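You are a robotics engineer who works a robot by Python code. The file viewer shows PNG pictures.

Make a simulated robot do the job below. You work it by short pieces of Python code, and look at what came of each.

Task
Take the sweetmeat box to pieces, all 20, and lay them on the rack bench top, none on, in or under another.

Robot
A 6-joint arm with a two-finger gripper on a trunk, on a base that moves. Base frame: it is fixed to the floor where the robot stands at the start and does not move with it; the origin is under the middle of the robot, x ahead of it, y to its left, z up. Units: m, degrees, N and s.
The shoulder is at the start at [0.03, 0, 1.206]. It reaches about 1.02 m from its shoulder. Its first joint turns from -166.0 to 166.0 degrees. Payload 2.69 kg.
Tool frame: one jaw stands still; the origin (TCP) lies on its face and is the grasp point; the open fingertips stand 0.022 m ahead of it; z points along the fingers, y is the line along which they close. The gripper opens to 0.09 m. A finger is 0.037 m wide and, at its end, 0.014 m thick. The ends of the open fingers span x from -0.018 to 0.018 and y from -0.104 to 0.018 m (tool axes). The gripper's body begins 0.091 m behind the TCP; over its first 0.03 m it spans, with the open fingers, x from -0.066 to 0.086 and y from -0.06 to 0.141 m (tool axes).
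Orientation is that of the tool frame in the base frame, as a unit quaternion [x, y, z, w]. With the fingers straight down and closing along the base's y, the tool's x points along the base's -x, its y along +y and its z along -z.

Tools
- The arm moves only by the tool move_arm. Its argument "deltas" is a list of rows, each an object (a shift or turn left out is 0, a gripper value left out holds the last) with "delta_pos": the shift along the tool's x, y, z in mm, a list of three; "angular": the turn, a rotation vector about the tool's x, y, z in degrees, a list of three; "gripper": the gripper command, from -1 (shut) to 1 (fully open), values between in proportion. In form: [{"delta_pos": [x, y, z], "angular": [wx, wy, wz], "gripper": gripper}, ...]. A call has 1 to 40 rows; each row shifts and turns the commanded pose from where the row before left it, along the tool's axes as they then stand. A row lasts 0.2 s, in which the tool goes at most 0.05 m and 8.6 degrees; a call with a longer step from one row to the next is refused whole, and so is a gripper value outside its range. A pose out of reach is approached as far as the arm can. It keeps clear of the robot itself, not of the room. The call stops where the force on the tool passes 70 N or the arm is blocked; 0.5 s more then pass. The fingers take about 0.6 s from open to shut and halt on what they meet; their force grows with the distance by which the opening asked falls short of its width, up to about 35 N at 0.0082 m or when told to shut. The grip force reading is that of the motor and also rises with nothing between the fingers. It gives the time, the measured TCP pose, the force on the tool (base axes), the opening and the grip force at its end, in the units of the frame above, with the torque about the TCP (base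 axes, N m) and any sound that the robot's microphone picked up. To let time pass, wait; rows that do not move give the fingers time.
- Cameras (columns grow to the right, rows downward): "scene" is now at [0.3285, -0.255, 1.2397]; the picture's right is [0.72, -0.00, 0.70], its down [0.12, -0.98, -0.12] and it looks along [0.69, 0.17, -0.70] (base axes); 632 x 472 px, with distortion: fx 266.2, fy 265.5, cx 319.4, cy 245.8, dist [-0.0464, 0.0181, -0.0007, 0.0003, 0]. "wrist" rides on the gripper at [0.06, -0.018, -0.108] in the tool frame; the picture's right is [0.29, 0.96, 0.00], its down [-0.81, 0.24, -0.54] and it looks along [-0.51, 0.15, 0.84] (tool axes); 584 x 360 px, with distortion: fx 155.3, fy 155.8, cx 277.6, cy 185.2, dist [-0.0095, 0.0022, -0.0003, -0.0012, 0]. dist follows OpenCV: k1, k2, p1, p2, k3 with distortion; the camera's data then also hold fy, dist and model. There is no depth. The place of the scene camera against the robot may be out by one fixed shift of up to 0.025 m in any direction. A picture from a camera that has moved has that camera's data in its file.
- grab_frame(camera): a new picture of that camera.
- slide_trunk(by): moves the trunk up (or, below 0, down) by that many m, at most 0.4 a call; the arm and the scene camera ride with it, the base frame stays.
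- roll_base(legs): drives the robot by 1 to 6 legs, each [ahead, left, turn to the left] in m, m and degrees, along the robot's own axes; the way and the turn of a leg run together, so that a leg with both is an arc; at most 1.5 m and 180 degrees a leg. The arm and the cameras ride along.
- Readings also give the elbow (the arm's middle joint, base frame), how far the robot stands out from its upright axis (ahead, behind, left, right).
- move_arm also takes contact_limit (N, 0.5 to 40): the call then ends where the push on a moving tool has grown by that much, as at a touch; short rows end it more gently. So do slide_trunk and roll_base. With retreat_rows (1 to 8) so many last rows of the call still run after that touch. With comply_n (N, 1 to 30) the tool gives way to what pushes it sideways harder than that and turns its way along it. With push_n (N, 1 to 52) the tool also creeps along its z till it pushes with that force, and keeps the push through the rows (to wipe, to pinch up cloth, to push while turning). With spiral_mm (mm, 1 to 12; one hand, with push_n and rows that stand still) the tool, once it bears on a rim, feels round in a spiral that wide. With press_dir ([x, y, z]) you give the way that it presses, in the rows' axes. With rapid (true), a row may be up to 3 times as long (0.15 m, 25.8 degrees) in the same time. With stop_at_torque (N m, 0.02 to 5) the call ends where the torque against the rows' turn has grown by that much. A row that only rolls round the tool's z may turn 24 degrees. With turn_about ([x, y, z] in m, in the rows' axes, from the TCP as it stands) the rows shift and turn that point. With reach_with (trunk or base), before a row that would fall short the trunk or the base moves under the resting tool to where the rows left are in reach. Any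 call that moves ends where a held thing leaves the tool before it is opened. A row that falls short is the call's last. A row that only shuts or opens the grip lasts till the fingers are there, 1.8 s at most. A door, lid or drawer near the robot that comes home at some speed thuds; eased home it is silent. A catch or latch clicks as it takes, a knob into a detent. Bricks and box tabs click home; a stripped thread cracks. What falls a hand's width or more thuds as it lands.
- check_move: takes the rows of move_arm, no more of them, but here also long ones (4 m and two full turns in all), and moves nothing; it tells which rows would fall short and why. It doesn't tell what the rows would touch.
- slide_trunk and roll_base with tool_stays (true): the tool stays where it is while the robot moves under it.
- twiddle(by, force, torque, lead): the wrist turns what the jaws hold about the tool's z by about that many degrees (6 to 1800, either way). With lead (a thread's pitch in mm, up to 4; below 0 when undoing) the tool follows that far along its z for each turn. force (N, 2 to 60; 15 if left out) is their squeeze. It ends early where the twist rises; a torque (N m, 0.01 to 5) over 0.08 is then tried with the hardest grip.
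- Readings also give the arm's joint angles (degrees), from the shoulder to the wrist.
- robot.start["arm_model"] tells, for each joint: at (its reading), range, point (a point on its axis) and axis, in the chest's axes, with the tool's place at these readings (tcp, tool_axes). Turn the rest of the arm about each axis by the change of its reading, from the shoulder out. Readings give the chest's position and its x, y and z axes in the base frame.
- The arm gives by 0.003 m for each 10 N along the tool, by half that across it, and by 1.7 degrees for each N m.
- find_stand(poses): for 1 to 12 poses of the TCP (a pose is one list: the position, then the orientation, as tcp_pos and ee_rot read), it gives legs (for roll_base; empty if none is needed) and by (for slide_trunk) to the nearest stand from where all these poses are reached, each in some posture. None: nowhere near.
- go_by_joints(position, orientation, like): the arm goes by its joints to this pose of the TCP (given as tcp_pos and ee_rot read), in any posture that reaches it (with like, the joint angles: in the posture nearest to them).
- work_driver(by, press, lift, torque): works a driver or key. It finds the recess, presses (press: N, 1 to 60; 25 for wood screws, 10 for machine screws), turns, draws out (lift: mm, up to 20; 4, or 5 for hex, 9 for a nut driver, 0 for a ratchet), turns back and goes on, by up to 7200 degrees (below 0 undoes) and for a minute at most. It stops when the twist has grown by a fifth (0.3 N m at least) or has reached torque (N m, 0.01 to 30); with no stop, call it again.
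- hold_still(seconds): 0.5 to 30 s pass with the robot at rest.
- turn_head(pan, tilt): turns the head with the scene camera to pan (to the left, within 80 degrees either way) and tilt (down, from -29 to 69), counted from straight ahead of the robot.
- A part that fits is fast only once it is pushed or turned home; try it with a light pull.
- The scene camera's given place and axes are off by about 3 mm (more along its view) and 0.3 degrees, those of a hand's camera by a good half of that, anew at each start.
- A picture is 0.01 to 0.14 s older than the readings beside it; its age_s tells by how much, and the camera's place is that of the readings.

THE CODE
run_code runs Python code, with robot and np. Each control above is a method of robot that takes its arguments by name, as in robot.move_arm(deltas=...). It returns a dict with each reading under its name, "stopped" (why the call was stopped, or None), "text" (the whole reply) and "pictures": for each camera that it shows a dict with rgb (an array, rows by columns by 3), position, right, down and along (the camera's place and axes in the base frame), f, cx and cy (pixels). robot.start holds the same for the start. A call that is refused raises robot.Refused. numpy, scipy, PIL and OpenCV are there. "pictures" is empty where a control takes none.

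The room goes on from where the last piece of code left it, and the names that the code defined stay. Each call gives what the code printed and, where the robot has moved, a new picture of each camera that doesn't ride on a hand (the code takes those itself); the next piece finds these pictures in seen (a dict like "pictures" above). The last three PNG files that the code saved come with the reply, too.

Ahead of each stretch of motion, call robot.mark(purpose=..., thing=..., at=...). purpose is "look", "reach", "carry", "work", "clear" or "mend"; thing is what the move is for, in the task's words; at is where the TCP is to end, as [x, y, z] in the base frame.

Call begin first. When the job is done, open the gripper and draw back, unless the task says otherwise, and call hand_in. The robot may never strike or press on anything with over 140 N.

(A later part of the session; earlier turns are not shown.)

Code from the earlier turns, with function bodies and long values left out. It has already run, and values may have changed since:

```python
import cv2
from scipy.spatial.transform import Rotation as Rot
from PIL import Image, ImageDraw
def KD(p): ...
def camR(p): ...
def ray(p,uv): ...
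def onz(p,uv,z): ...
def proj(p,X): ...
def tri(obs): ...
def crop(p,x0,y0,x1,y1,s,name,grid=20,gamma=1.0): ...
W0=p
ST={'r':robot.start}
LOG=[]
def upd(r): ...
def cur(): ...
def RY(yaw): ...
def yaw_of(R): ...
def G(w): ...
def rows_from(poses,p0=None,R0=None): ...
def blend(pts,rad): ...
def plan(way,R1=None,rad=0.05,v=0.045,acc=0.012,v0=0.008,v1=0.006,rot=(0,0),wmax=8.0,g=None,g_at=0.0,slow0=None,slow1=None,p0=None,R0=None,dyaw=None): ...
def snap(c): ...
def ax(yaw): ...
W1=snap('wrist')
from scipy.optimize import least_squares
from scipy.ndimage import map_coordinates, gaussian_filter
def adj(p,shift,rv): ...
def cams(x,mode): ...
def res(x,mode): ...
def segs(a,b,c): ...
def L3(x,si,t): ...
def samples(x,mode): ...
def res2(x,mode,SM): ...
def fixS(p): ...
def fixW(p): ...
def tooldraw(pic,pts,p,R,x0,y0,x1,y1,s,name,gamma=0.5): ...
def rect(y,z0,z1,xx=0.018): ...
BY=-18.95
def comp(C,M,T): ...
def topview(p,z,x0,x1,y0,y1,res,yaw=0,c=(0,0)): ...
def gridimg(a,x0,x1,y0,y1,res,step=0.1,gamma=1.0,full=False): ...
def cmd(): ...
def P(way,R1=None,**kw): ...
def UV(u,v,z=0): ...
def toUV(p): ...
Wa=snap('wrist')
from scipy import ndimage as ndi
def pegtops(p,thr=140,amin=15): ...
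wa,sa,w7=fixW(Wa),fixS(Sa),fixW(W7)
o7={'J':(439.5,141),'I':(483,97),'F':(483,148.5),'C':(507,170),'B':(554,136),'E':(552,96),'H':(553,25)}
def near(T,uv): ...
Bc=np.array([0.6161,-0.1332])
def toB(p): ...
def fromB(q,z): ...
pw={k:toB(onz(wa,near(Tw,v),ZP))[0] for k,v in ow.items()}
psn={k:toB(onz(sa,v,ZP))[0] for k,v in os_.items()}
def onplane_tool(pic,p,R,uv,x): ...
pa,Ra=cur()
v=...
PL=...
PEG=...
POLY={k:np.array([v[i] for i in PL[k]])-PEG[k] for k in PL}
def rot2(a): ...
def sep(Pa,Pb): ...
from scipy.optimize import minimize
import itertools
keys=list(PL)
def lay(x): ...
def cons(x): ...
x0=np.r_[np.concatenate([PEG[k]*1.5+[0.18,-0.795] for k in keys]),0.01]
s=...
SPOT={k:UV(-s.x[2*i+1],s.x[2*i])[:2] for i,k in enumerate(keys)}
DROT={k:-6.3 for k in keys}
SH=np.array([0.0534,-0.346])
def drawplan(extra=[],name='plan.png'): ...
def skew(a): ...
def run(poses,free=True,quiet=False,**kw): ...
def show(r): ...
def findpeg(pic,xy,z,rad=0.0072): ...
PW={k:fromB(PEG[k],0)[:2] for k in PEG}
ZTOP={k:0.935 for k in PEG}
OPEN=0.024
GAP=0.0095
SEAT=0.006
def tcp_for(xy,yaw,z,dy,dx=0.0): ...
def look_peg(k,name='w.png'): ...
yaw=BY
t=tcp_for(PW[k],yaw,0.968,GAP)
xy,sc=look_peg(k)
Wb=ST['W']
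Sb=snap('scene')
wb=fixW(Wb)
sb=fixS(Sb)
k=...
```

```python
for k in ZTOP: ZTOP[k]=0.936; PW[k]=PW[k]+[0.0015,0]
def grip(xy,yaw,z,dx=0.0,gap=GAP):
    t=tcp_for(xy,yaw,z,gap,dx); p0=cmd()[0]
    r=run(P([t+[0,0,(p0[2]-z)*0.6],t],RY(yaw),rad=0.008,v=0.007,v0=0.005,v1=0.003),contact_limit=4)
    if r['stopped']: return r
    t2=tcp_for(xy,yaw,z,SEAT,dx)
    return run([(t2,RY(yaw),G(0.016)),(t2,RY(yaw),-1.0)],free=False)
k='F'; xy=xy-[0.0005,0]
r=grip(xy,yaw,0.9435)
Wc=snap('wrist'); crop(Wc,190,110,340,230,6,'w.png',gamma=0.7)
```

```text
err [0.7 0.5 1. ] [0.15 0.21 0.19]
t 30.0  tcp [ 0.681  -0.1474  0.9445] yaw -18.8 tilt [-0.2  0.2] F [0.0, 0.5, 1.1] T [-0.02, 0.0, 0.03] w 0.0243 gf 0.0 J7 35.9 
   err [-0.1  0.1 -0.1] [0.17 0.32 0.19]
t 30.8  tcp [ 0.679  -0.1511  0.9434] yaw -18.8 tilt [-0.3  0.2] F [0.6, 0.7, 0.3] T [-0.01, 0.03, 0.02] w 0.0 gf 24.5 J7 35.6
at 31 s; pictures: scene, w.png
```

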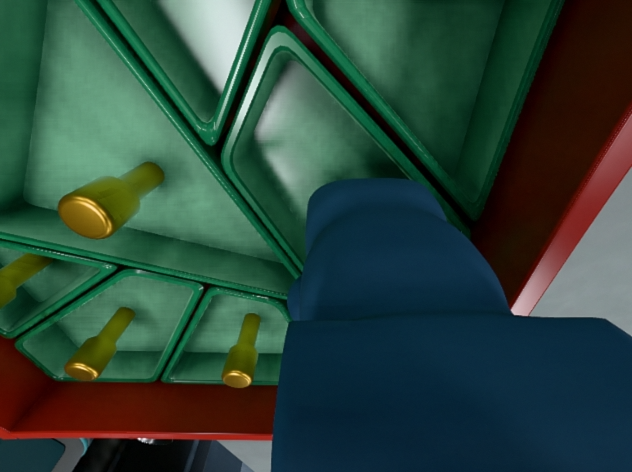

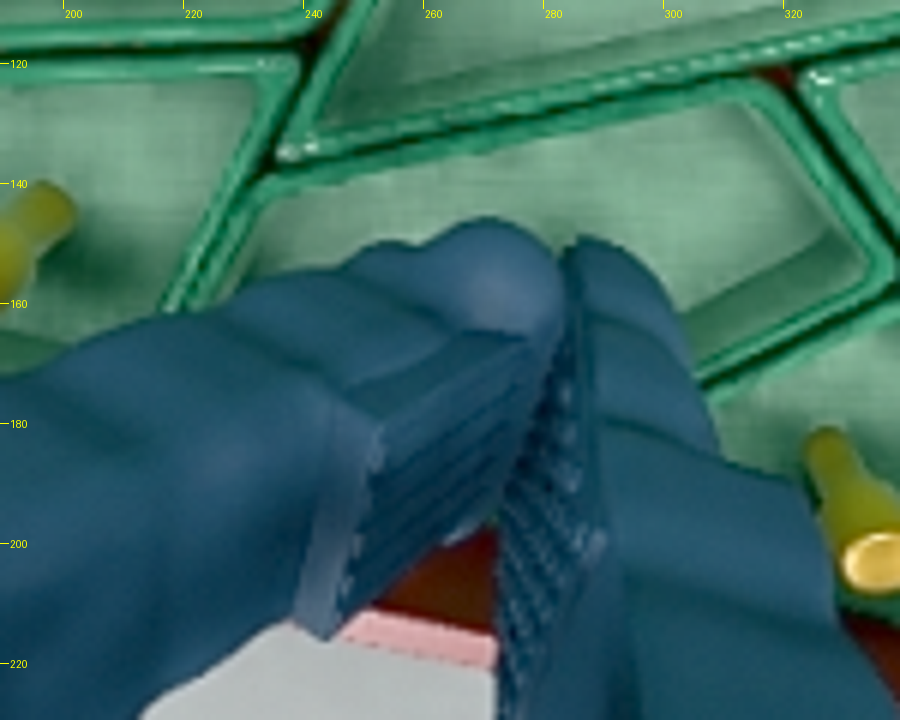

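```python
def tooldir(uv):
    o=Ra.inv().apply(wa['position']-pa); return o,Ra.inv().apply(ray(wa,uv))
tr={0.05:[(213.5,141),(199.5,157.5),(198.5,196)],0.0302:[(238,148),(220.5,163.5),(217,201)],0.0265:[(243.5,150),(224.5,165.5),(220,203)],0.0:[(277.5,165.5),(253,182),(244.5,215.5)]}
ws=list(tr)
def jaw(x,i):
    yp,zp,hx,y1,z1,y2,z2=x[:7]; th=0 if i==0 else x[6+i]
    q=np.array([[y1,z1],[y2,z2],[y2,z2]])-[yp,zp]; q=q@rot2(th).T+[yp,zp]
    return np.c_[[hx,hx,-hx],q]
def rj(x): return np.concatenate([(proj(wa,pa+Ra.apply(jaw(x,i)))-tr[w]).ravel() for i,w in enumerate(ws)])
s=least_squares(rj,[-0.05,-0.085,0.014,-0.054,0.005,-0.052,-0.024,-12,-15,-30],x_scale=[.001]*7+[1]*3); print(s.x,np.abs(s.fun).max())
for i,w in enumerate(ws): print(w,np.round(jaw(s.x,i)[:2,1:]*1000,1).tolist())
def inner_clear(poly,pts,off=0.0035):
    e=np.roll(poly,-1,0)-poly; n=np.c_[e[:,1],-e[:,0]]; n/=np.linalg.norm(n,axis=1,keepdims=True); n*=np.sign(((poly-poly.mean(0))*n).sum(1))[:,None]
    return ((poly*n).sum(1)[None]-off-pts@n.T).min()
def foot(a,dx,y0,y1,hw=0.0185):
    return np.array([(dx-hw,y0),(dx+hw,y0),(dx+hw,y1),(dx-hw,y1)])@rot2(a).T
def options(k,dxs=(-0.006,-0.003,0,0.003,0.006)):
    out=[]
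    for a in range(-180,180,5):
        for dx in dxs:
            c1=inner_clear(POLY[k],foot(a,dx,0.008,0.0225))
            w1=0.105-np.abs(foot(a,dx,0.008,0.027)+PEG[k]).max()
            w2=0.105-np.abs(foot(a,dx,-0.016,-0.04)+PEG[k]).max()
            c2=inner_clear(POLY[k],foot(a,dx,-0.016,-0.028,0.012))
            out.append((min(c1,w1,w2+0.003),a,dx,c1,w1,w2,c2))
    return sorted(out,reverse=True)
for k in PL:
    o=options(k); print(k); seen_=[]
    for q in o:
        if all(abs((q[1]-s_+180)%360-180)>35 for s_ in seen_):
            seen_.append(q[1]); print('   a',q[1],'dx',q[2],'dish %.1f wallF %.1f wallM %.1f dishM %.1f'%tuple(1000*np.array(q[3:])))
            if len(seen_)==3: break
```

```text
[ -0.0496  -0.0897   0.0138  -0.0521   0.0018  -0.0494  -0.0286 -11.3808 -13.8742 -31.8181] 1.420493707211051
0.05 [[-52.1, 1.8], [-49.4, -28.6]]
0.0302 [[-34.0, 0.5], [-37.3, -29.9]]
0.0265 [[-30.1, -0.3], [-34.8, -30.5]]
0.0 [[-3.5, -10.7], [-17.2, -37.9]]
A
   a -95 dx 0 dish 3.1 wallF 6.8 wallM 2.7 dishM 4.8
   a 85 dx 0 dish 0.7 wallF 3.8 wallM 7.5 dishM 2.4
   a -55 dx 0.006 dish -2.1 wallF -1.1 wallM 4.4 dishM -5.9
B
   a 0 dx 0.006 dish 0.7 wallF -0.3 wallM 42.7 dishM -7.2
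   a 115 dx -0.006 dish -0.3 wallF 18.7 wallM -1.5 dishM -8.4
   a -120 dx 0.006 dish -0.1 wallF 19.9 wallM -4.1 dishM -6.4
C
   a 0 dx 0.003 dish 0.9 wallF 4.4 wallM 4.4 dishM 2.9
   a -180 dx 0 dish 0.9 wallF 7.4 wallM -2.1 dishM 2.3
   a -90 dx 0.006 dish -0.1 wallF -1.1 wallM 25.4 dishM -1.8
D
   a -20 dx 0.006 dish -3.4 wallF 10.4 wallM -6.0 dishM -6.6
   a -180 dx 0.003 dish -6.8 wallF -2.1 wallM -2.1 dishM -6.2
   a 90 dx 0.006 dish -6.6 wallF -7.6 wallM 35.4 dishM -6.6
E
   a 45 dx -0.003 dish 14.5 wallF 57.8 wallM 74.8 dishM 3.2
   a 85 dx 0.003 dish 9.0 wallF 63.8 wallM 71.7 dishM -4.3
   a 165 dx -0.006 dish 6.8 wallF 73.0 wallM 49.8 dishM -5.1
F
   a -135 dx 0 dish 8.5 wallF 8.9 wallM 39.4 dishM 4.0
   a -175 dx -0.006 dish 3.9 wallF 14.4 wallM 18.1 dishM -6.2
   a -40 dx -0.006 dish 3.7 wallF 14.2 wallM 41.8 dishM -8.8
G
   a 90 dx 0.003 dish -1.1 wallF -2.1 wallM 40.9 dishM -5.6
   a -15 dx -0.003 dish -4.6 wallF 6.2 wallM -6.2 dishM -8.5
   a -145 dx -0.006 dish -5.9 wallF 19.3 wallM -8.2 dishM -13.0
H
   a 165 dx 0.006 dish 8.2 wallF 11.7 wallM 29.5 dishM -10.9
   a 125 dx -0.003 dish 6.1 wallF 7.9 wallM 32.6 dishM 2.2
   a -120 dx -0.006 dish 3.8 wallF 16.7 wallM 8.2 dishM -11.9
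I
   a -180 dx 0.006 dish 10.4 wallF 9.6 wallM 52.6 dishM -3.3
   a 140 dx 0 dish 3.9 wallF 4.0 wallM 36.9 dishM -3.2
   a -70 dx 0 dish 3.8 wallF 21.9 wallM 5.5 dishM 0.3
J
   a -90 dx 0.003 dish 3.4 wallF 2.8 wallM 7.8 dishM -8.3
   a -180 dx -0.006 dish 1.8 wallF 2.3 wallM 5.3 dishM -7.5
   a -130 dx 0 dish -2.9 wallF -2.8 wallM 25.4 dishM -2.1
at 31 s; pictures: none, as the robot has not moved
```

```python
JX=s.x.copy()
sil={0:[(191.5,123.5),(199,121),(208.5,123.5),(216.5,133.5),(218.5,141.5),(217,157.5),(215.5,168.5)],
 2:[(223.5,135.5),(233.5,130.5),(243.5,134.5),(249,145.5),(247.5,155.5)],
 3:[(260.3,150.3),(270.3,145.7),(279.5,150.3),(283.3,159.5),(281.5,167.8)],
 4:[(102.8,111.2),(121.2,105.8),(139.5,114.5),(149.5,132.8),(153.2,157.8)]}
def rd(x):
    e=[]
    for i,pts in sil.items():
        th=0 if i==0 else (x[4] if i==4 else JX[6+i])
        c=rot2(th)@(x[:2]-JX[:2])+JX[:2]; o,D=tooldir(pts)
        Q=np.c_[np.linspace(-x[2],x[2],81),np.full(81,c[0]),np.full(81,c[1])]-o
        for d in D: e.append((np.linalg.norm(Q-np.outer(Q@d,d),axis=1).min()-x[3])*1000)
    return np.array(e)
s2=least_squares(rd,[-0.06,0.01,0.01,0.009,24],x_scale=[.001]*4+[1]); print(s2.x,np.round(s2.fun,1))
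for th in (24,0,-13.9,-22,-31.8):
    c=rot2(th)@(s2.x[:2]-JX[:2])+JX[:2]; print(th,'centre',np.round(c*1000,1),'inner y %.1f low z %.1f'%((c[0]+s2.x[3])*1000,(c[1]+s2.x[3])*1000))
Sc=snap('scene'); sc_=fixS(Sc); wc=fixW(Wc)
BB2=(-0.12,0.12,-0.12,0.12,0.00025)
def planview(pic,z,name,polys=None,pegs=None):
    im=gridimg(topview(pic,z,*BB2,yaw=BY,c=Bc),*BB2,step=0.02,gamma=0.8); d=ImageDraw.Draw(im)
    f=lambda q:((0.12-q[1])/0.00025,(0.12-q[0])/0.00025)
    for k in (polys or []):
        d.polygon([f(q) for q in POLY[k]+PEG[k]],outline=(255,255,255)); x,y=f(PEG[k]); d.ellipse([x-4,y-4,x+4,y+4],outline=(255,0,0)); d.text((x+6,y),k,fill=(255,0,0))
    im.save(name)
planview(wb,0.918,'a.png',list(PL)); planview(sa,0.918,'b.png',list(PL))
crop(Wc,120,60,440,260,4,'w.png',gamma=0.6)
```

```text
[-0.0604  0.004   0.0131  0.0106 26.292 ] [ 0.4  0.4  0.  -0.7  0.1  0.2 -0.  -0.4  0.6  0.6  0.5  0.5 -0.5  0.2 -0.1 -0.5 -0.6 -0.  -0.4 -0.9  0.2  0.4]
24 centre [-97.6  -8.5] inner y -87.0 low z 2.1
0 centre [-60.4   4. ] inner y -49.8 low z 14.6
-13.9 centre [-37.6   3.8] inner y -27.0 low z 14.5
-22 centre [-24.5   1.2] inner y -13.9 low z 11.8
-31.8 centre [-9.4 -4.4] inner y 1.2 low z 6.2
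at 31 s; pictures: a.png, b.png, w.png
```

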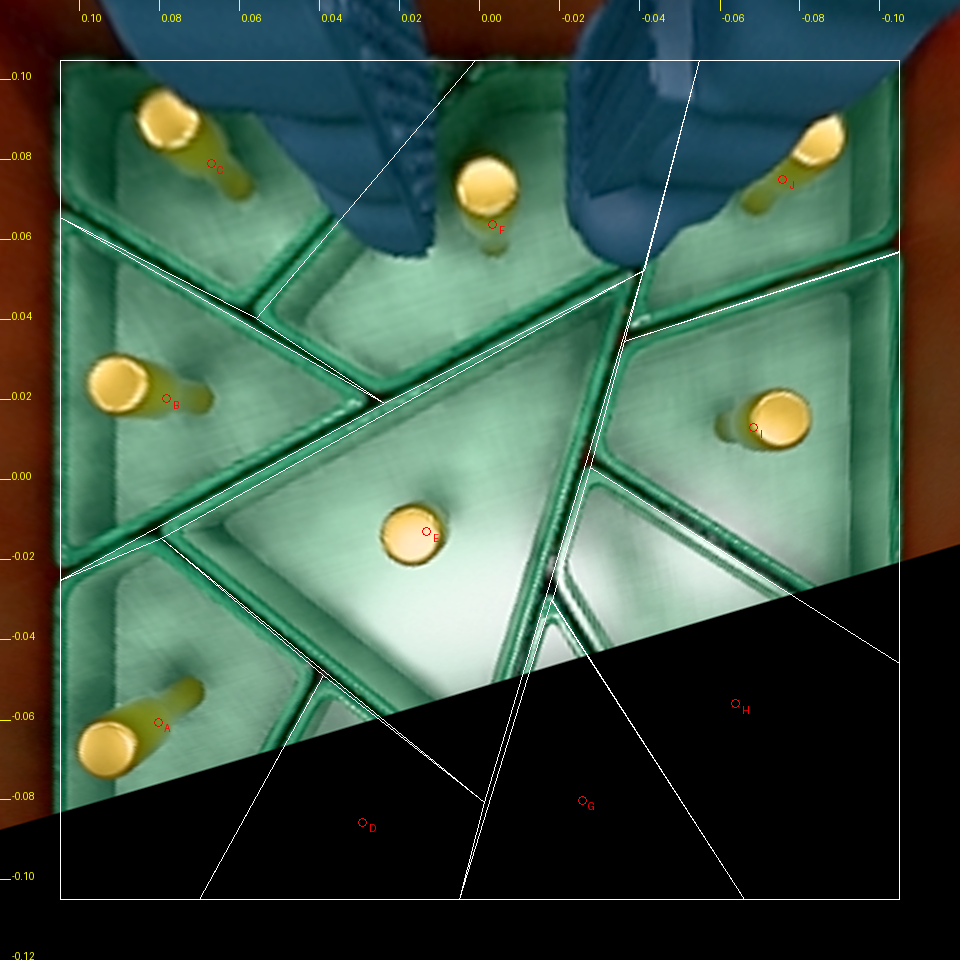

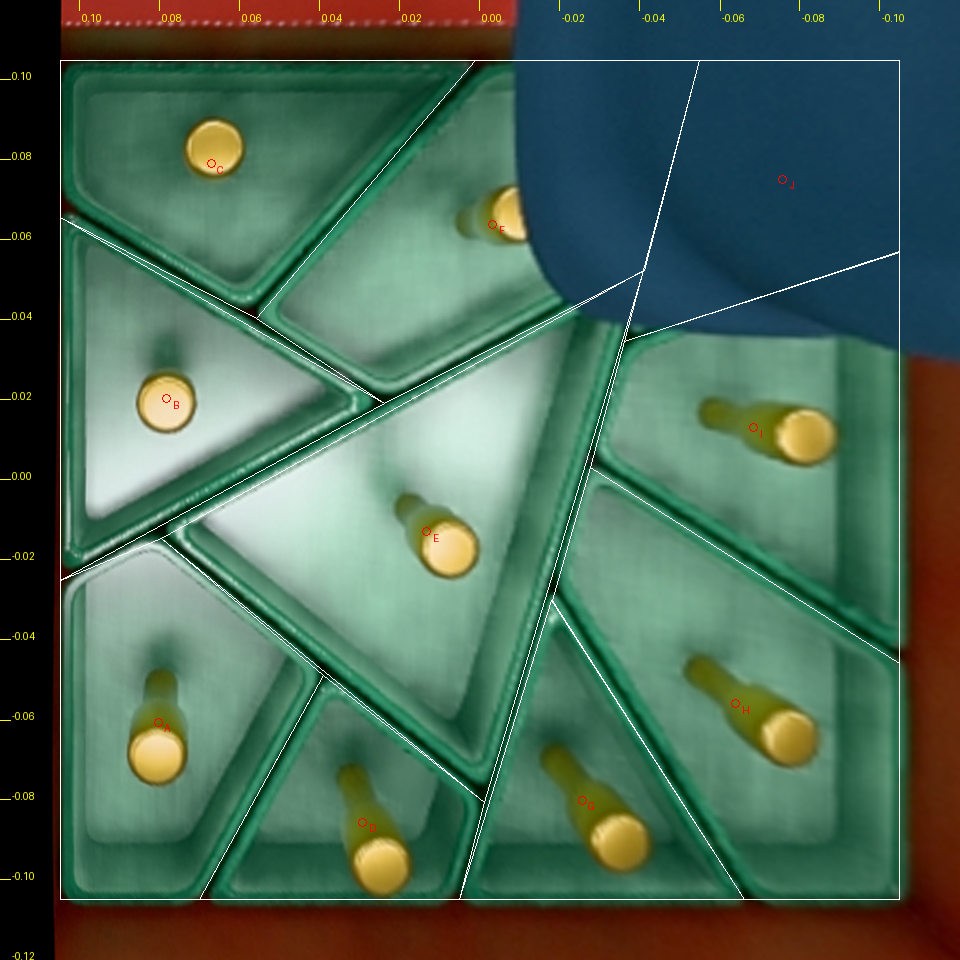

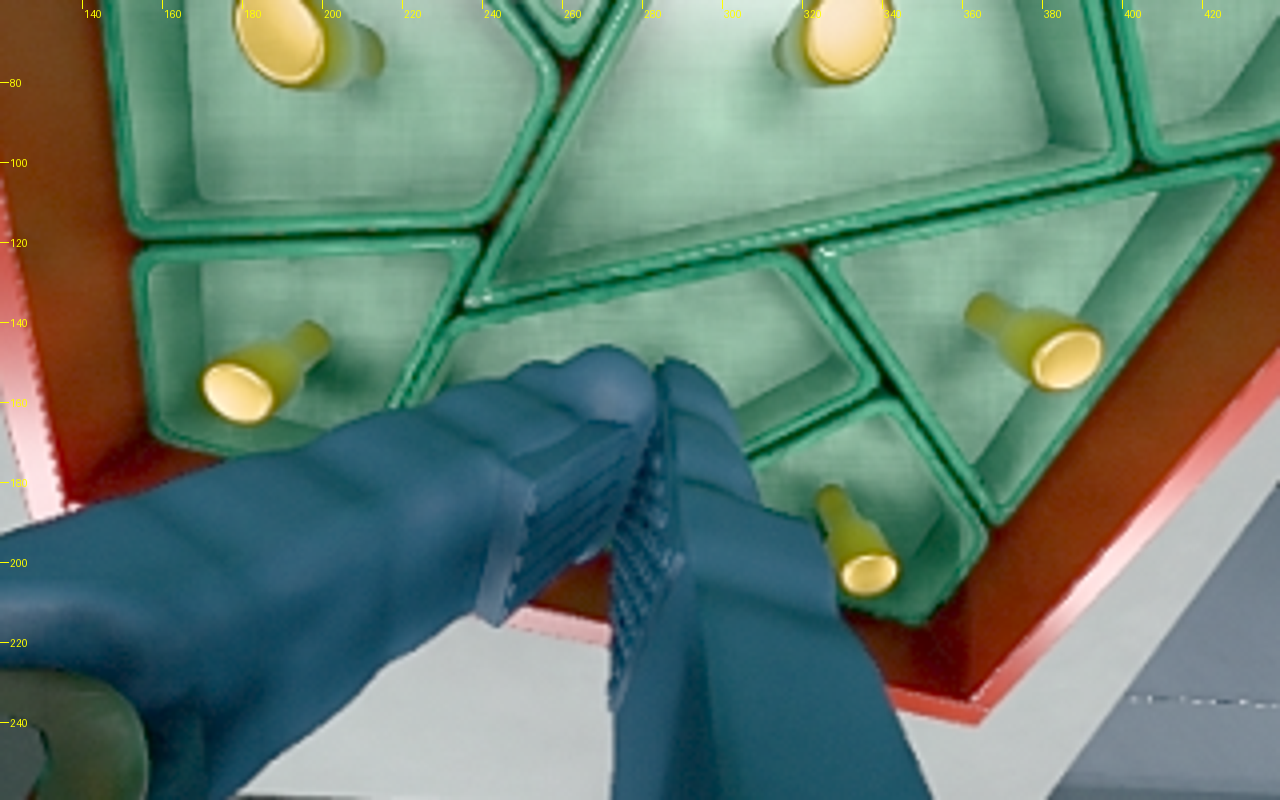

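```python
Bc=Bc+np.array([0.0015,0.0])
def table(k,rng=range(-130,135,10)):
    o=options(k,dxs=(-0.005,-0.0025,0,0.0025,0.005)); s_=''
    for a in rng:
        q=max([q for q in o if q[1]==a],key=lambda q:q[0]-0.15*abs(q[2]))
        if q[0]>-0.003: s_+=' [%d dx%+.1f d%.0f wF%.0f wM%.0f]'%(a,q[2]*1000,q[3]*1000,q[4]*1000,q[5]*1000)
    print(k,s_)
for k in PL: table(k)
```

```text
A  [-110 dx+5.0 d3 wF15 wM-2] [-100 dx+0.0 d3 wF8 wM-1] [-90 dx+0.0 d3 wF6 wM4] [-80 dx+2.5 d1 wF4 wM2] [-70 dx+5.0 d1 wF3 wM2] [-60 dx+5.0 d-2 wF-1 wM3] [0 dx+0.0 d-1 wF-2 wM26] [60 dx-5.0 d-2 wF-1 wM21] [70 dx-5.0 d0 wF3 wM17] [80 dx-2.5 d-0 wF4 wM12] [90 dx+0.0 d0 wF6 wM6] [100 dx+2.5 d1 wF5 wM-3]
B  [-120 dx+5.0 d-0 wF19 wM-5] [-110 dx+0.0 d-3 wF12 wM-4] [-10 dx+5.0 d-1 wF-2 wM40] [0 dx+0.0 d1 wF-0 wM43] [10 dx-5.0 d-1 wF-2 wM40] [90 dx+5.0 d-3 wF3 wM3] [100 dx+5.0 d-2 wF5 wM-3] [110 dx+0.0 d-1 wF12 wM-4] [120 dx-5.0 d1 wF19 wM-5]
C  [-90 dx+0.0 d-0 wF-1 wM19] [-40 dx-5.0 d-2 wF-2 wM26] [-30 dx-5.0 d-1 wF1 wM22] [-20 dx-2.5 d-0 wF2 wM16] [-10 dx+0.0 d0 wF3 wM10] [0 dx+2.5 d1 wF5 wM5] [10 dx+2.5 d-1 wF7 wM-2]
D 
E  [-130 dx+0.0 d2 wF83 wM50] [-120 dx+2.5 d2 wF82 wM47] [-110 dx+5.0 d2 wF82 wM46] [-100 dx+5.0 d1 wF80 wM49] [-90 dx+5.0 d1 wF78 wM52] [-80 dx+5.0 d2 wF74 wM50] [-70 dx+5.0 d3 wF70 wM50] [-60 dx+0.0 d4 wF62 wM48] [-50 dx-5.0 d3 wF56 wM46] [-40 dx-5.0 d1 wF56 wM48] [-30 dx-5.0 d1 wF57 wM52] [-20 dx-5.0 d1 wF58 wM56] [-10 dx-5.0 d3 wF61 wM62] [0 dx-5.0 d5 wF65 wM69] [10 dx-5.0 d7 wF63 wM72] [20 dx-5.0 d8 wF61 wM73] [30 dx-2.5 d11 wF60 wM73] [40 dx-2.5 d13 wF59 wM74] [50 dx-2.5 d14 wF58 wM76] [60 dx+0.0 d13 wF59 wM74] [70 dx+0.0 d12 wF60 wM74] [80 dx+2.5 d10 wF63 wM74] [90 dx+2.5 d8 wF65 wM71] [100 dx+5.0 d7 wF61 wM62] [110 dx+5.0 d5 wF59 wM56] [120 dx+5.0 d4 wF57 wM51] [130 dx+5.0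 d3 wF56 wM48]
F  [-130 dx+0.0 d8 wF9 wM41] [-120 dx+5.0 d7 wF11 wM48] [-110 dx+5.0 d6 wF11 wM52] [-100 dx+5.0 d3 wF12 wM55] [-90 dx+5.0 d1 wF14 wM57] [-80 dx+5.0 d0 wF10 wM53] [-70 dx+5.0 d0 wF8 wM48] [-60 dx+5.0 d1 wF6 wM43] [-50 dx+5.0 d2 wF5 wM38] [-40 dx+0.0 d4 wF10 wM37] [-30 dx-5.0 d2 wF16 wM37] [-20 dx-5.0 d1 wF19 wM34] [-10 dx-5.0 d0 wF23 wM31] [0 dx-5.0 d0 wF28 wM28] [10 dx-5.0 d2 wF29 wM21] [20 dx-5.0 d2 wF31 wM15] [30 dx-2.5 d2 wF31 wM7] [40 dx+2.5 d2 wF30 wM-1] [50 dx+2.5 d1 wF34 wM-3] [60 dx+2.5 d-2 wF38 wM-4] [70 dx+5.0 d-1 wF41 wM-5] [80 dx+5.0 d-2 wF45 wM-2] [90 dx+5.0 d-2 wF49 wM1] [100 dx+5.0 d-1 wF47 wM-1] [110 dx+0.0 d-1 wF42 wM-3] [120 dx+0.0 d1 wF39 wM-3] [130 dx-2.5 d-1 wF34 wM-3]
G  [90 dx+0.0 d-1 wF-2 wM41]
H  [-130 dx+0.0 d2 wF9 wM7] [-120 dx+0.0 d4 wF11 wM5] [-110 dx-5.0 d2 wF19 wM7] [-100 dx-5.0 d1 wF23 wM7] [-90 dx-5.0 d1 wF28 wM9] [-80 dx-5.0 d1 wF29 wM6] [-70 dx-2.5 d0 wF29 wM4] [-60 dx-2.5 d1 wF31 wM4] [-50 dx+0.0 d0 wF32 wM1] [-40 dx+2.5 d-1 wF34 wM-3] [-30 dx+5.0 d-1 wF36 wM-5] [30 dx+0.0 d-2 wF20 wM-3] [90 dx-5.0 d-2 wF18 wM18] [100 dx-5.0 d0 wF13 wM21] [110 dx-5.0 d3 wF10 wM24] [120 dx-5.0 d6 wF7 wM29] [130 dx-2.5 d6 wF8 wM35]
I  [-130 dx+2.5 d1 wF3 wM31] [-120 dx+5.0 d1 wF3 wM24] [-110 dx+5.0 d1 wF5 wM20] [-100 dx+5.0 d1 wF9 wM16] [-90 dx+5.0 d1 wF13 wM13] [-80 dx+0.0 d2 wF20 wM11] [-70 dx+0.0 d4 wF22 wM5] [-60 dx-2.5 d2 wF27 wM3] [-50 dx-5.0 d1 wF31 wM0] [-40 dx-5.0 d1 wF34 wM-3] [-30 dx-5.0 d1 wF37 wM-5] [-20 dx-5.0 d-1 wF39 wM-6] [-10 dx-2.5 d-1 wF42 wM-6] [0 dx+0.0 d-1 wF45 wM-3] [10 dx+5.0 d1 wF42 wM-5] [20 dx+5.0 d1 wF39 wM-6] [30 dx+5.0 d1 wF37 wM-5] [40 dx+5.0 d1 wF34 wM-3] [50 dx+5.0 d3 wF31 wM0] [60 dx+0.0 d4 wF25 wM1] [70 dx-5.0 d2 wF17 wM1] [80 dx-5.0 d1 wF15 wM6] [90 dx-5.0 d1 wF13 wM13] [100 dx-5.0 d1 wF9 wM16] [110 dx-5.0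 d2 wF5 wM20] [120 dx-2.5 d2 wF5 wM26] [130 dx+0.0 d2 wF5 wM33]
J  [-130 dx+0.0 d-3 wF-3 wM25] [-120 dx+0.0 d-2 wF-3 wM21] [-110 dx+0.0 d-1 wF-2 wM17] [-100 dx+2.5 d1 wF0 wM11] [-90 dx+2.5 d3 wF3 wM8] [-80 dx+2.5 d0 wF-0 wM2] [-70 dx+2.5 d-2 wF-3 wM-4]
at 31 s; pictures: none, as the robot has not moved
```

```python
OPEN=0.022; GAP=0.0095; SEAT=0.0068
k='F'; yaw=BY-40
PW[k]=xy-ax(BY)[1][:2]*0.002
t=tcp_for(PW[k],yaw,0.968,GAP); p0,R0=cmd()
robot.mark(purpose='mend',thing='dish of the red tier',at=[float(x) for x in tcp_for(PW[k],yaw,0.934,SEAT)])
r=run(P([p0+ax(BY)[1]*0.002+[0,0,0.022],t],RY(yaw),rad=0.006,rot=(0.016,0),g=G(OPEN),g_at=0.003,v0=0.005))
xy,sc=look_peg(k)
```

```text
err [ 0.3 -0.5  0.6] [ 0.27  0.24 -0.13]
t 32.5  tcp [ 0.685  -0.1544  0.9686] yaw -59.1 tilt [-0.2  0.3] F [-0.2, -0.4, 0.6] T [0.02, 0.01, 0.03] w 0.0217 gf 0.0 J7 75.6 
peg F [ 0.6769 -0.1562] shift [0.4 2.6] score 150
at 33 s; pictures: scene, w.png
```

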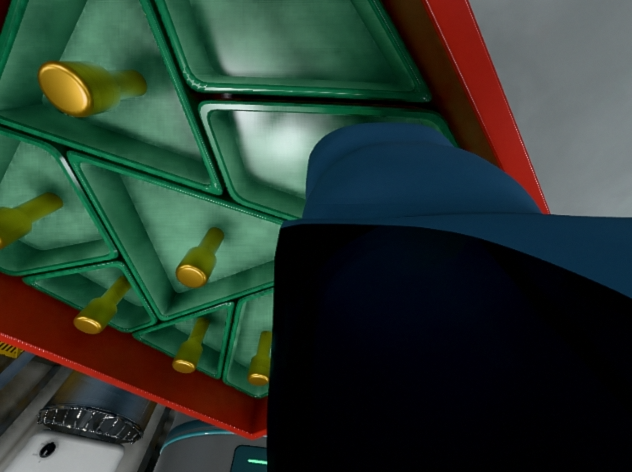

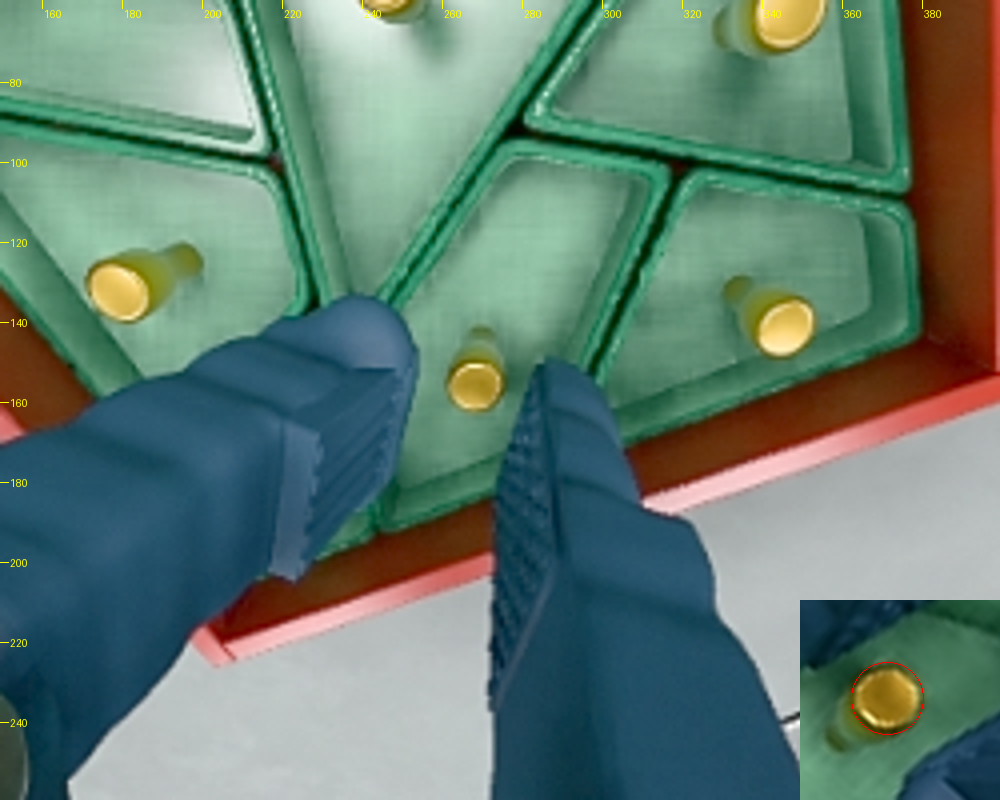

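```python
def grip(xy,yaw,z,dx=0.0,gap=None,w=0.008):
    gap=gap or GAP
    t=tcp_for(xy,yaw,z,gap,dx); p0=cmd()[0]
    r=run(P([t+[0,0,(p0[2]-z)*0.65],t],RY(yaw),rad=0.008,v=0.007,v0=0.005,v1=0.003,slow1=(0.009,0.003)),contact_limit=3.5)
    if r['stopped']: return r
    t2=tcp_for(xy,yaw,z,SEAT,dx)
    return run([(t2,RY(yaw),G(0.017)),(t2,RY(yaw),G(w))],free=False)
robot.mark(purpose='reach',thing='dish of the red tier',at=[float(x) for x in tcp_for(xy,yaw,0.934,SEAT)])
r=grip(xy,yaw,0.934)
Wc=snap('wrist'); crop(Wc,190,110,340,230,6,'w.png',gamma=0.7)
```

```text
t 34.9 | STOP stopped in row 7: the force on the tool changed by as much as was aske tcp [ 0.6849 -0.1525  0.9369] yaw -58.7 tilt [-0.1  0.2] F [-0.7, -1.1, 0.0] T [0.04, 0.02, 0.02] w 0.0217 gf 0.0 J7 75.6
at 35 s; pictures: scene, w.png
```

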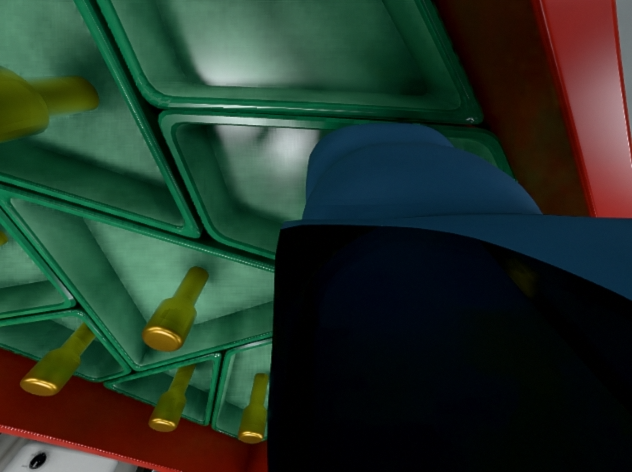

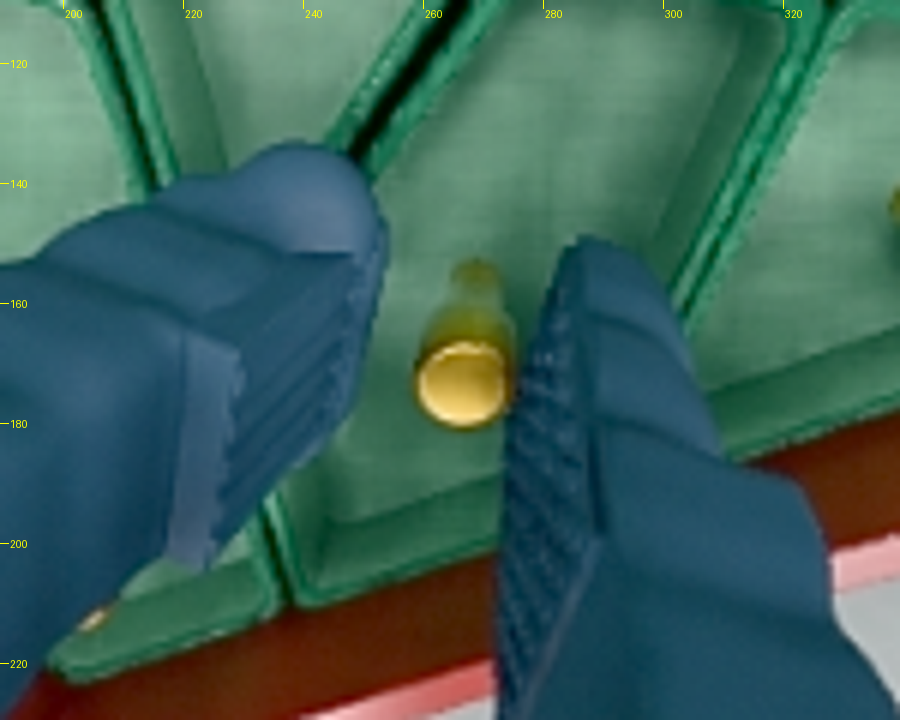

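```python
xy2,sc,_,_=findpeg(fixW(Wc),xy,0.936); print(xy2,(xy2-xy)*1000, cur()[1].inv().apply(np.r_[xy2,0.936]-cur()[0])*1000)
t2=tcp_for(xy2,yaw,0.9365,SEAT)
r=run([(t2,RY(yaw),G(0.017)),(t2,RY(yaw),G(0.008))],free=False)
Wc=snap('wrist'); crop(Wc,190,110,340,230,6,'w.png',gamma=0.7)
```

```text
[ 0.6797 -0.156 ] [2.8 0.2] [-0.3304 -6.2314  0.8999]
   err [-0.3 -0.3 -0.1] [0.17 0.3  0.28]
t 35.7  tcp [ 0.6853 -0.1528  0.9364] yaw -58.7 tilt [-0.3  0.2] F [-3.0, 1.2, 2.5] T [0.02, 0.01, 0.02] w 0.0125 gf 19.4 J7 75.5
at 36 s; pictures: scene, w.png
```

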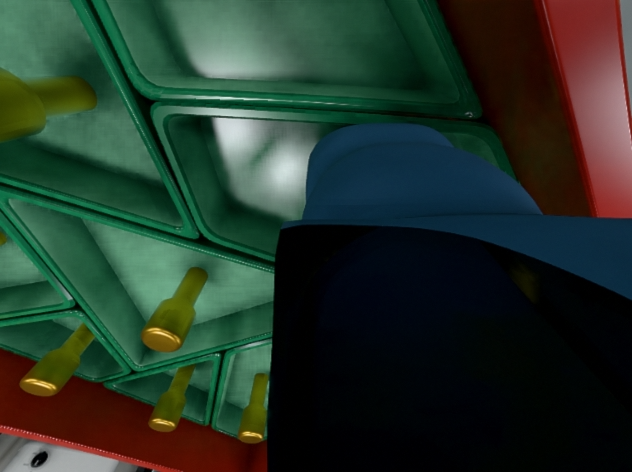

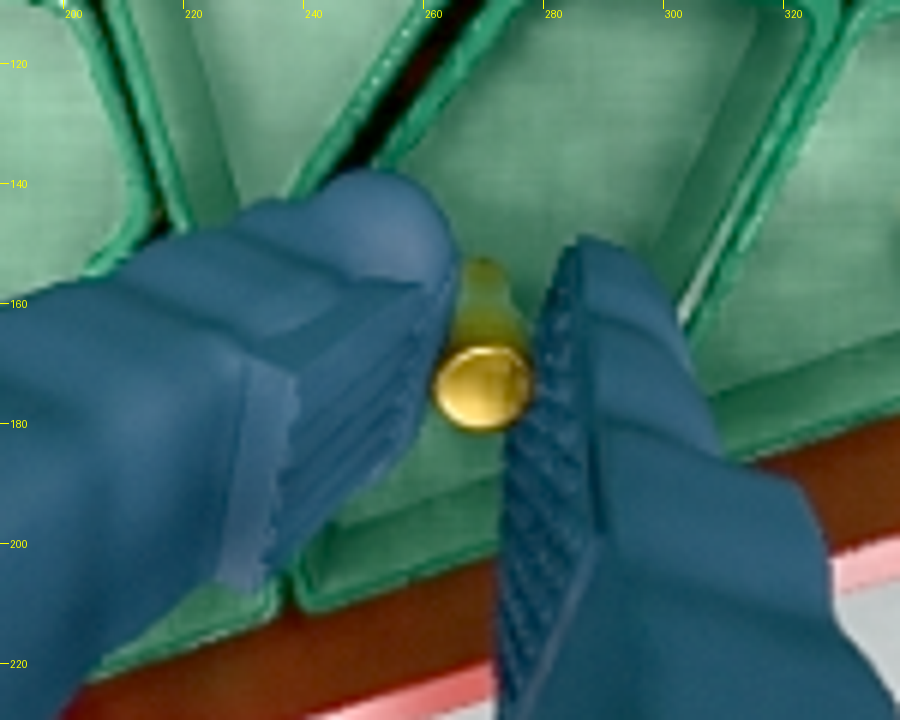

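```python
def peg_in_tool(W,ztop):
    p,R=cur(); xy_,sc,_,_=findpeg(fixW(W),(p+R.apply([0,-0.005,0]))[:2],ztop); return R.inv().apply(np.r_[xy_,ztop]-p),sc
print(peg_in_tool(Wc,0.936))
SEAT=0.005; GAP=0.008
zpick=cur()[0][2]
yawp=yaw-BY+DROT[k]
robot.mark(purpose='carry',thing='dish of the red tier',at=[float(x) for x in tcp_for(SPOT[k],yawp,zpick-0.067,SEAT)])
p0=cmd()[0]; e2=ax(yaw)[1]
r=run(P([p0-e2*0.002+[0,0,0.004],p0-e2*0.002+[0,0,0.075]],RY(yaw),rad=0.002,v0=0.003,acc=0.005,v=0.025))
Wd=snap('wrist'); crop(Wd,120,30,440,260,4,'w.png',gamma=0.7)
print(peg_in_tool(Wd,cur()[0][2]-zpick+0.936))
```

```text
(array([ 0.0009, -0.0054,  0.0004]), np.float64(139.15380076300727))
   err [ 1.2  2.5 -0.6] [0.07 0.36 0.28]
t 37.5  tcp [ 0.6851 -0.151   1.0109] yaw -58.7 tilt [-0.4  0.1] F [-0.1, -0.3, 0.6] T [0.0, -0.01, 0.02] w 0.0121 gf 19.6 J7 75.6 
(array([ 0.0005, -0.0066,  0.0004]), np.float64(117.56495257514962))
at 38 s; pictures: scene, w.png
```

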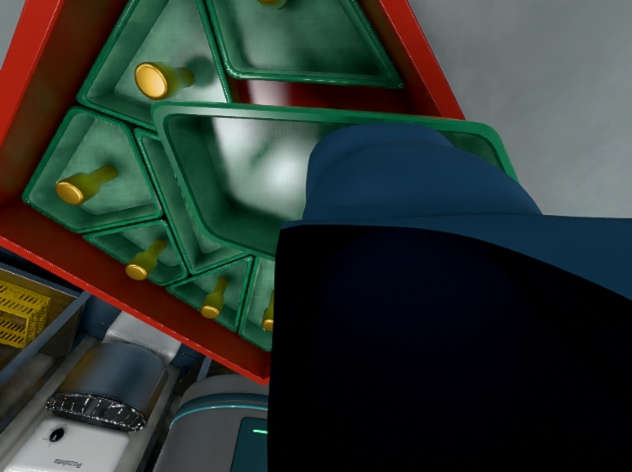

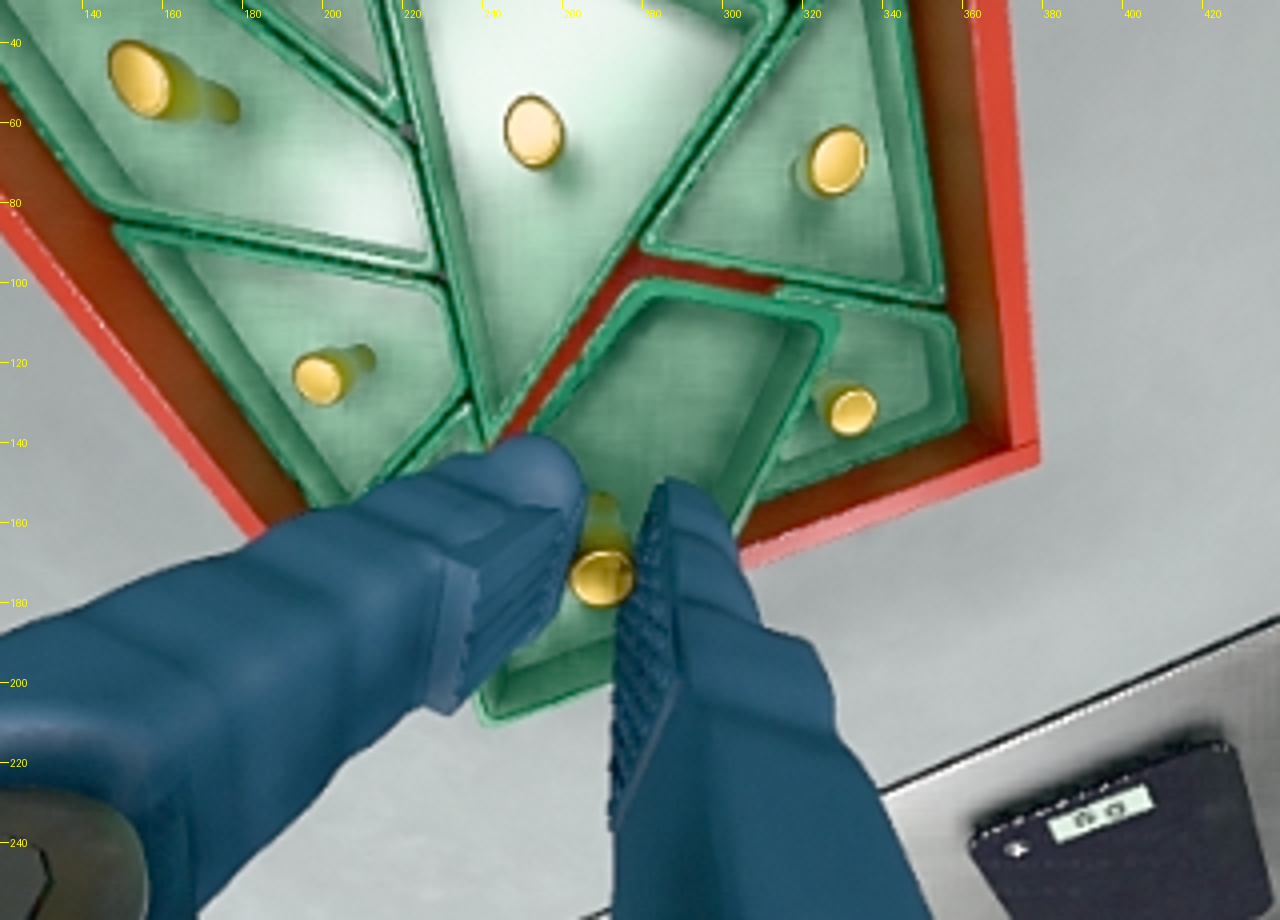

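```python
def lower(t,yawp,depth=0.02,lim=3.0,step=0.002):
    p0=cmd()[0]; n=int(np.ceil((p0[2]-(t[2]-depth))/step))
    ps=[(np.array([t[0],t[1],p0[2]-step*(i+1)]),RY(yawp),None) for i in range(n)]
    return run(ps,contact_limit=lim)
t=tcp_for(SPOT[k],yawp,zpick-0.067,SEAT)
r=run(P([np.array([t[0],t[1],1.0]),t+[0,0,0.016]],RY(yawp),rad=[(0.17,0.08)],rot=(0,0.05),v=0.045,v1=0.005))
We=snap('wrist')
r=lower(t,yawp,depth=0.008); print('drop',zpick-cur()[0][2])
Wf=snap('wrist'); crop(Wf,120,30,440,260,4,'w.png',gamma=0.7)
```

```text
err [ 4.   0.1 -0.5] [-0.   -0.   -0.11]
t 41.7  tcp [ 0.6051 -0.6665  0.8849] yaw -46.4 tilt [0. 0.] F [0.1, -0.7, -0.7] T [0.03, 0.02, -0.02] w 0.0121 gf 18.9 J7 16.2 
t 45.0 | STOP stopped in row 12: the force on the tool changed by as much as was ask tcp [ 0.5987 -0.6675  0.862 ] yaw -46.4 tilt [0.2 0.1] F [-0.6, -0.5, -1.1] T [-0.05, 0.02, -0.02] w 0.0121 gf 19.1 J7 15.8 
drop 0.07440000000000002
at 45 s; pictures: scene, w.png
```

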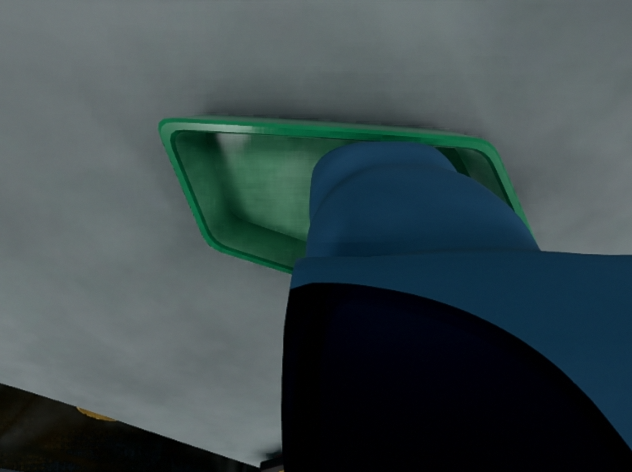

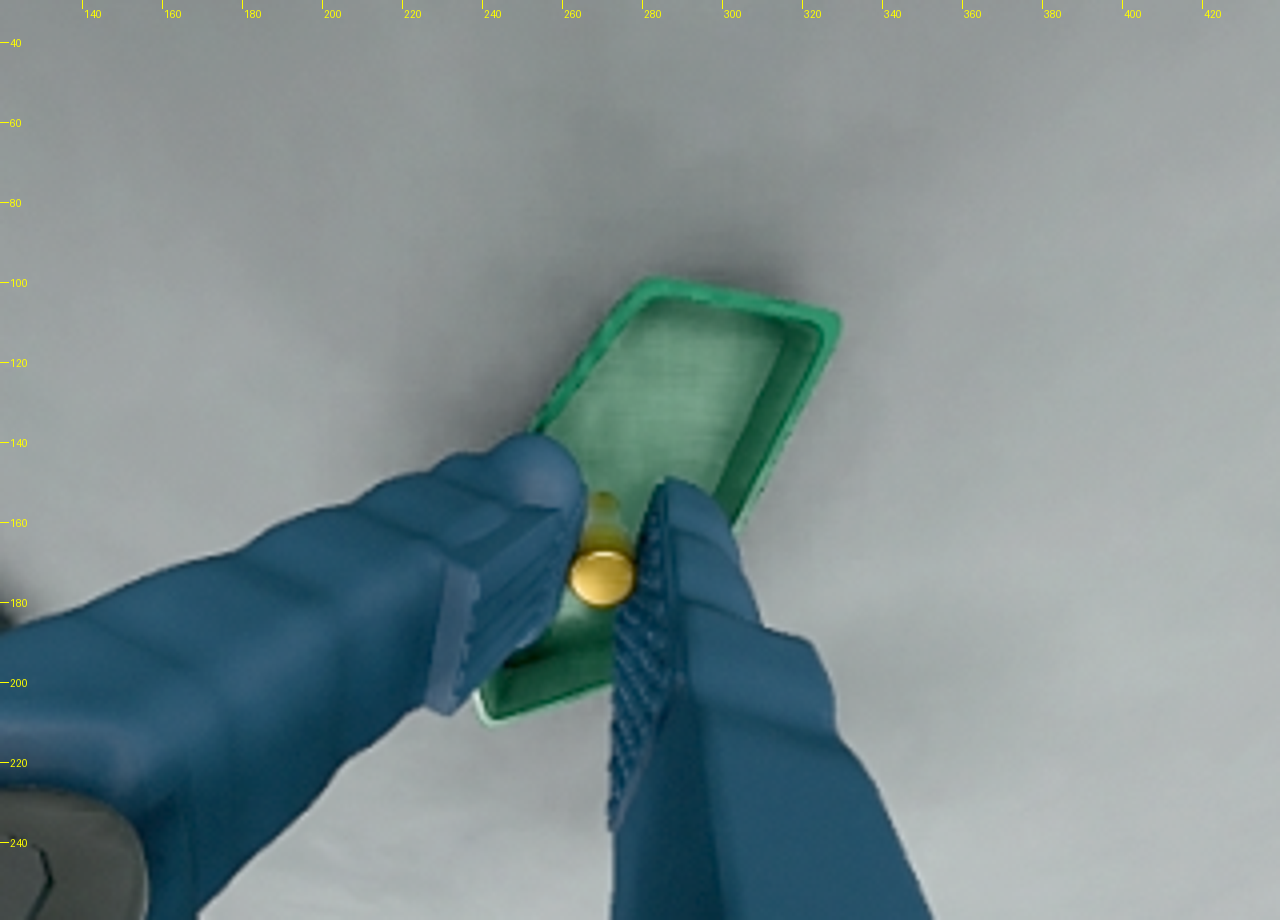

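```python
print(LOG[-1])
crop(Wf,0,0,584,360,2,'w.png',gamma=0.7)
def edge_pts(W,z,us,vedge=0.61):
    w=fixW(W); g=W['rgb'].astype(float).mean(2); out=[]
    for u in us:
        a,b=proj(w,[UV(u,vedge-0.04,z),UV(u,vedge+0.04,z)]); tt=np.linspace(0,1,200); q=a+(b-a)*tt[:,None]
        pr=map_coordinates(g,[q[:,1],q[:,0]],order=1); dg=np.gradient(ndi.gaussian_filter1d(pr,3)); j=np.argmin(dg); out.append(q[j])
    return np.array(out)
for nm,W,us in (('Wa',Wa,(0.25,0.3,0.35,0.4)),('Wb',Wb,(0.35,0.4,0.45,0.5)),('W1',W1,(0.3,0.35,0.4,0.45)),('W0',W0,(0.4,0.5,0.6,0.7)),('Wf',Wf,(0.55,0.6,0.65,0.7))):
    q=edge_pts(W,0.823,us); print(nm,[np.round([toUV(x)[1] for x in onz(fixW(W),q,z)],4) for z in (0.818,0.826)])
```

```text
t: 45.0
tcp_pos: [0.5987, -0.6675, 0.862]
ee_rot: [0.394, 0.919, 0.001, 0.001]
wrist_force: [-0.6, -0.5, -1.1]
torque: [-0.05, 0.02, -0.02]
gripper_width: 0.0121
grip_force: 19.1
joint angles: [30.4, 59.8, 0.0, 82.8, 0.1, 37.2, 15.8]
elbow: [0.3704, -0.5373, 1.3756]
joints allow a turn about the tool's z of: [150.0, -180.0]
trunk travel left (down, up): [-0.275, 0.265]
robot x, y, heading: [0.0234, -0.346, 0.1]
stands out: [0.677, 0.27, 0.27, 0.38]
chest position: [0.0278, -0.3486, 1.2061]
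chest axes: [[1.0, -0.0016, -0.0035], [0.0016, 1.0, 0.0018], [0.0035, -0.0018, 1.0]]
head pan, tilt: [0.0, 35.1]
stopped in row 12: the force on the tool changed by as much as was asked; the commanded pose now lies on the row's line, as far along as the tool got
Wa [array([0.6204, 0.6204, 0.6229, 0.6225]), array([0.6123, 0.6123, 0.6148, 0.6144])]
Wb [array([0.6261, 0.6261, 0.6257, 0.6256]), array([0.6142, 0.6142, 0.6138, 0.6138])]
W1 [array([0.6252, 0.6248, 0.6244, 0.6239]), array([0.6154, 0.615 , 0.6146, 0.6142])]
W0 [array([0.6463, 0.6451, 0.6259, 0.6259]), array([0.632 , 0.6308, 0.612 , 0.612 ])]
Wf [array([0.6295, 0.6292, 0.6441, 0.6293]), array([0.6082, 0.6079, 0.6221, 0.6081])]
at 45 s; pictures: w.png
```

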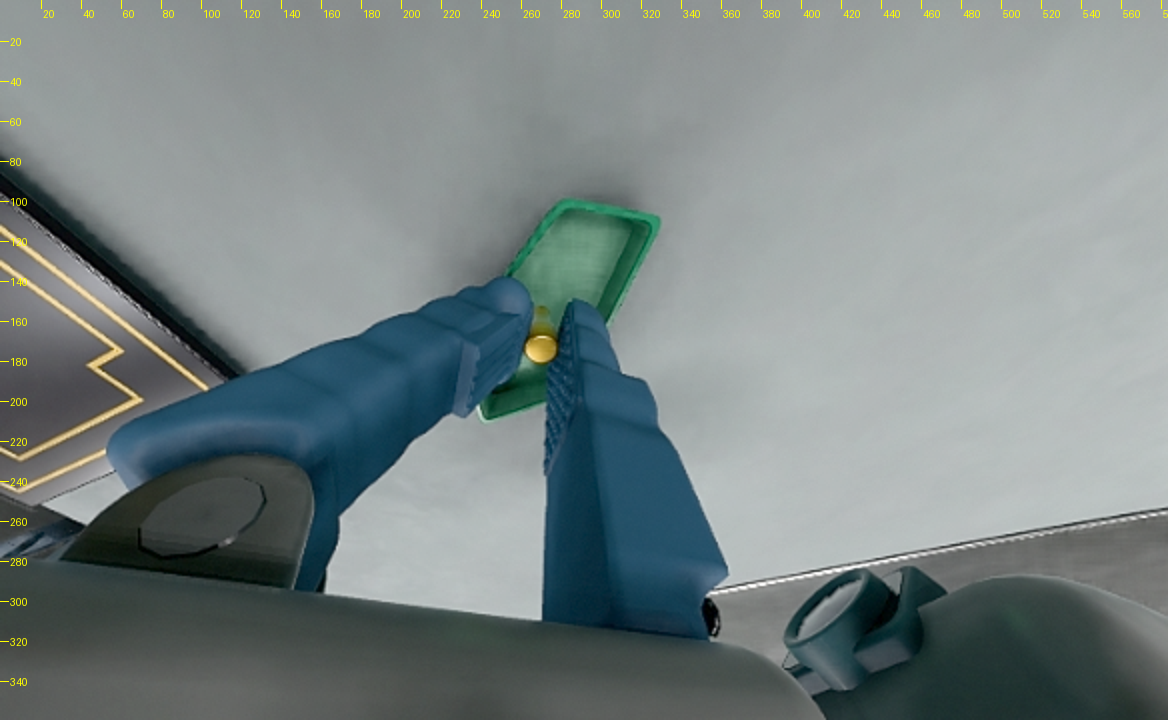

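```python
ZB=0.822; SEAT=0.006; GAP=0.0085
DONE={}
TIER={k:'red' for k in PL}
def nm(k): return 'dish of the %s tier'%TIER[k]
def release_and_reach(kprev,k,a,dx=0.0,zs=1.01,look=True):
    p0,R0=cmd(); y0=yaw_of(R0); e2=ax(y0)[1]
    DONE[kprev]=(cur()[0]-e2*SEAT)[:2]
    robot.mark(purpose='clear',thing=nm(kprev),at=[float(x) for x in p0+[0,0,0.04]])
    run([(p0+e2*0.0008,R0,G(OPEN))],free=False,quiet=True)
    run([(p0+e2*0.0008,R0,G(OPEN))],free=False,quiet=True) if ST['r']['gripper_width']<0.017 else None
    yaw=BY+a; zh=ZTOP[k]+0.032; t=tcp_for(PW[k],yaw,zh,GAP,dx); p1=cmd()[0]
    dy=yaw-y0
    robot.mark(purpose='reach',thing=nm(k),at=[float(x) for x in tcp_for(PW[k],yaw,ZTOP[k],SEAT,dx)])
    ps=P([np.array([p1[0],p1[1],zs]),np.array([t[0],t[1],zs+0.01]),t],RY(yaw),rad=[(zs-p1[2]-0.03,0.13),(0.08,zs+0.01-zh-0.012)],rot=(0.035,0.03),v0=0.008,v1=0.005,dyaw=dy)
    r=run(ps)
    return look_peg(k)
xy,sc=release_and_reach('F','I',-70)
```

```text
err [-0.  -1.6  0.4] [ 0.17 -0.32 -0.08]
t 50.1  tcp [ 0.6162 -0.2036  0.9684] yaw -89.0 tilt [0.3 0.2] F [-0.4, -0.1, -0.5] T [0.05, -0.02, -0.01] w 0.022 gf 0.1 J7 103.3 
peg I [ 0.6087 -0.1996] shift [1.  2.6] score 143
at 50 s; pictures: scene, w.png
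```

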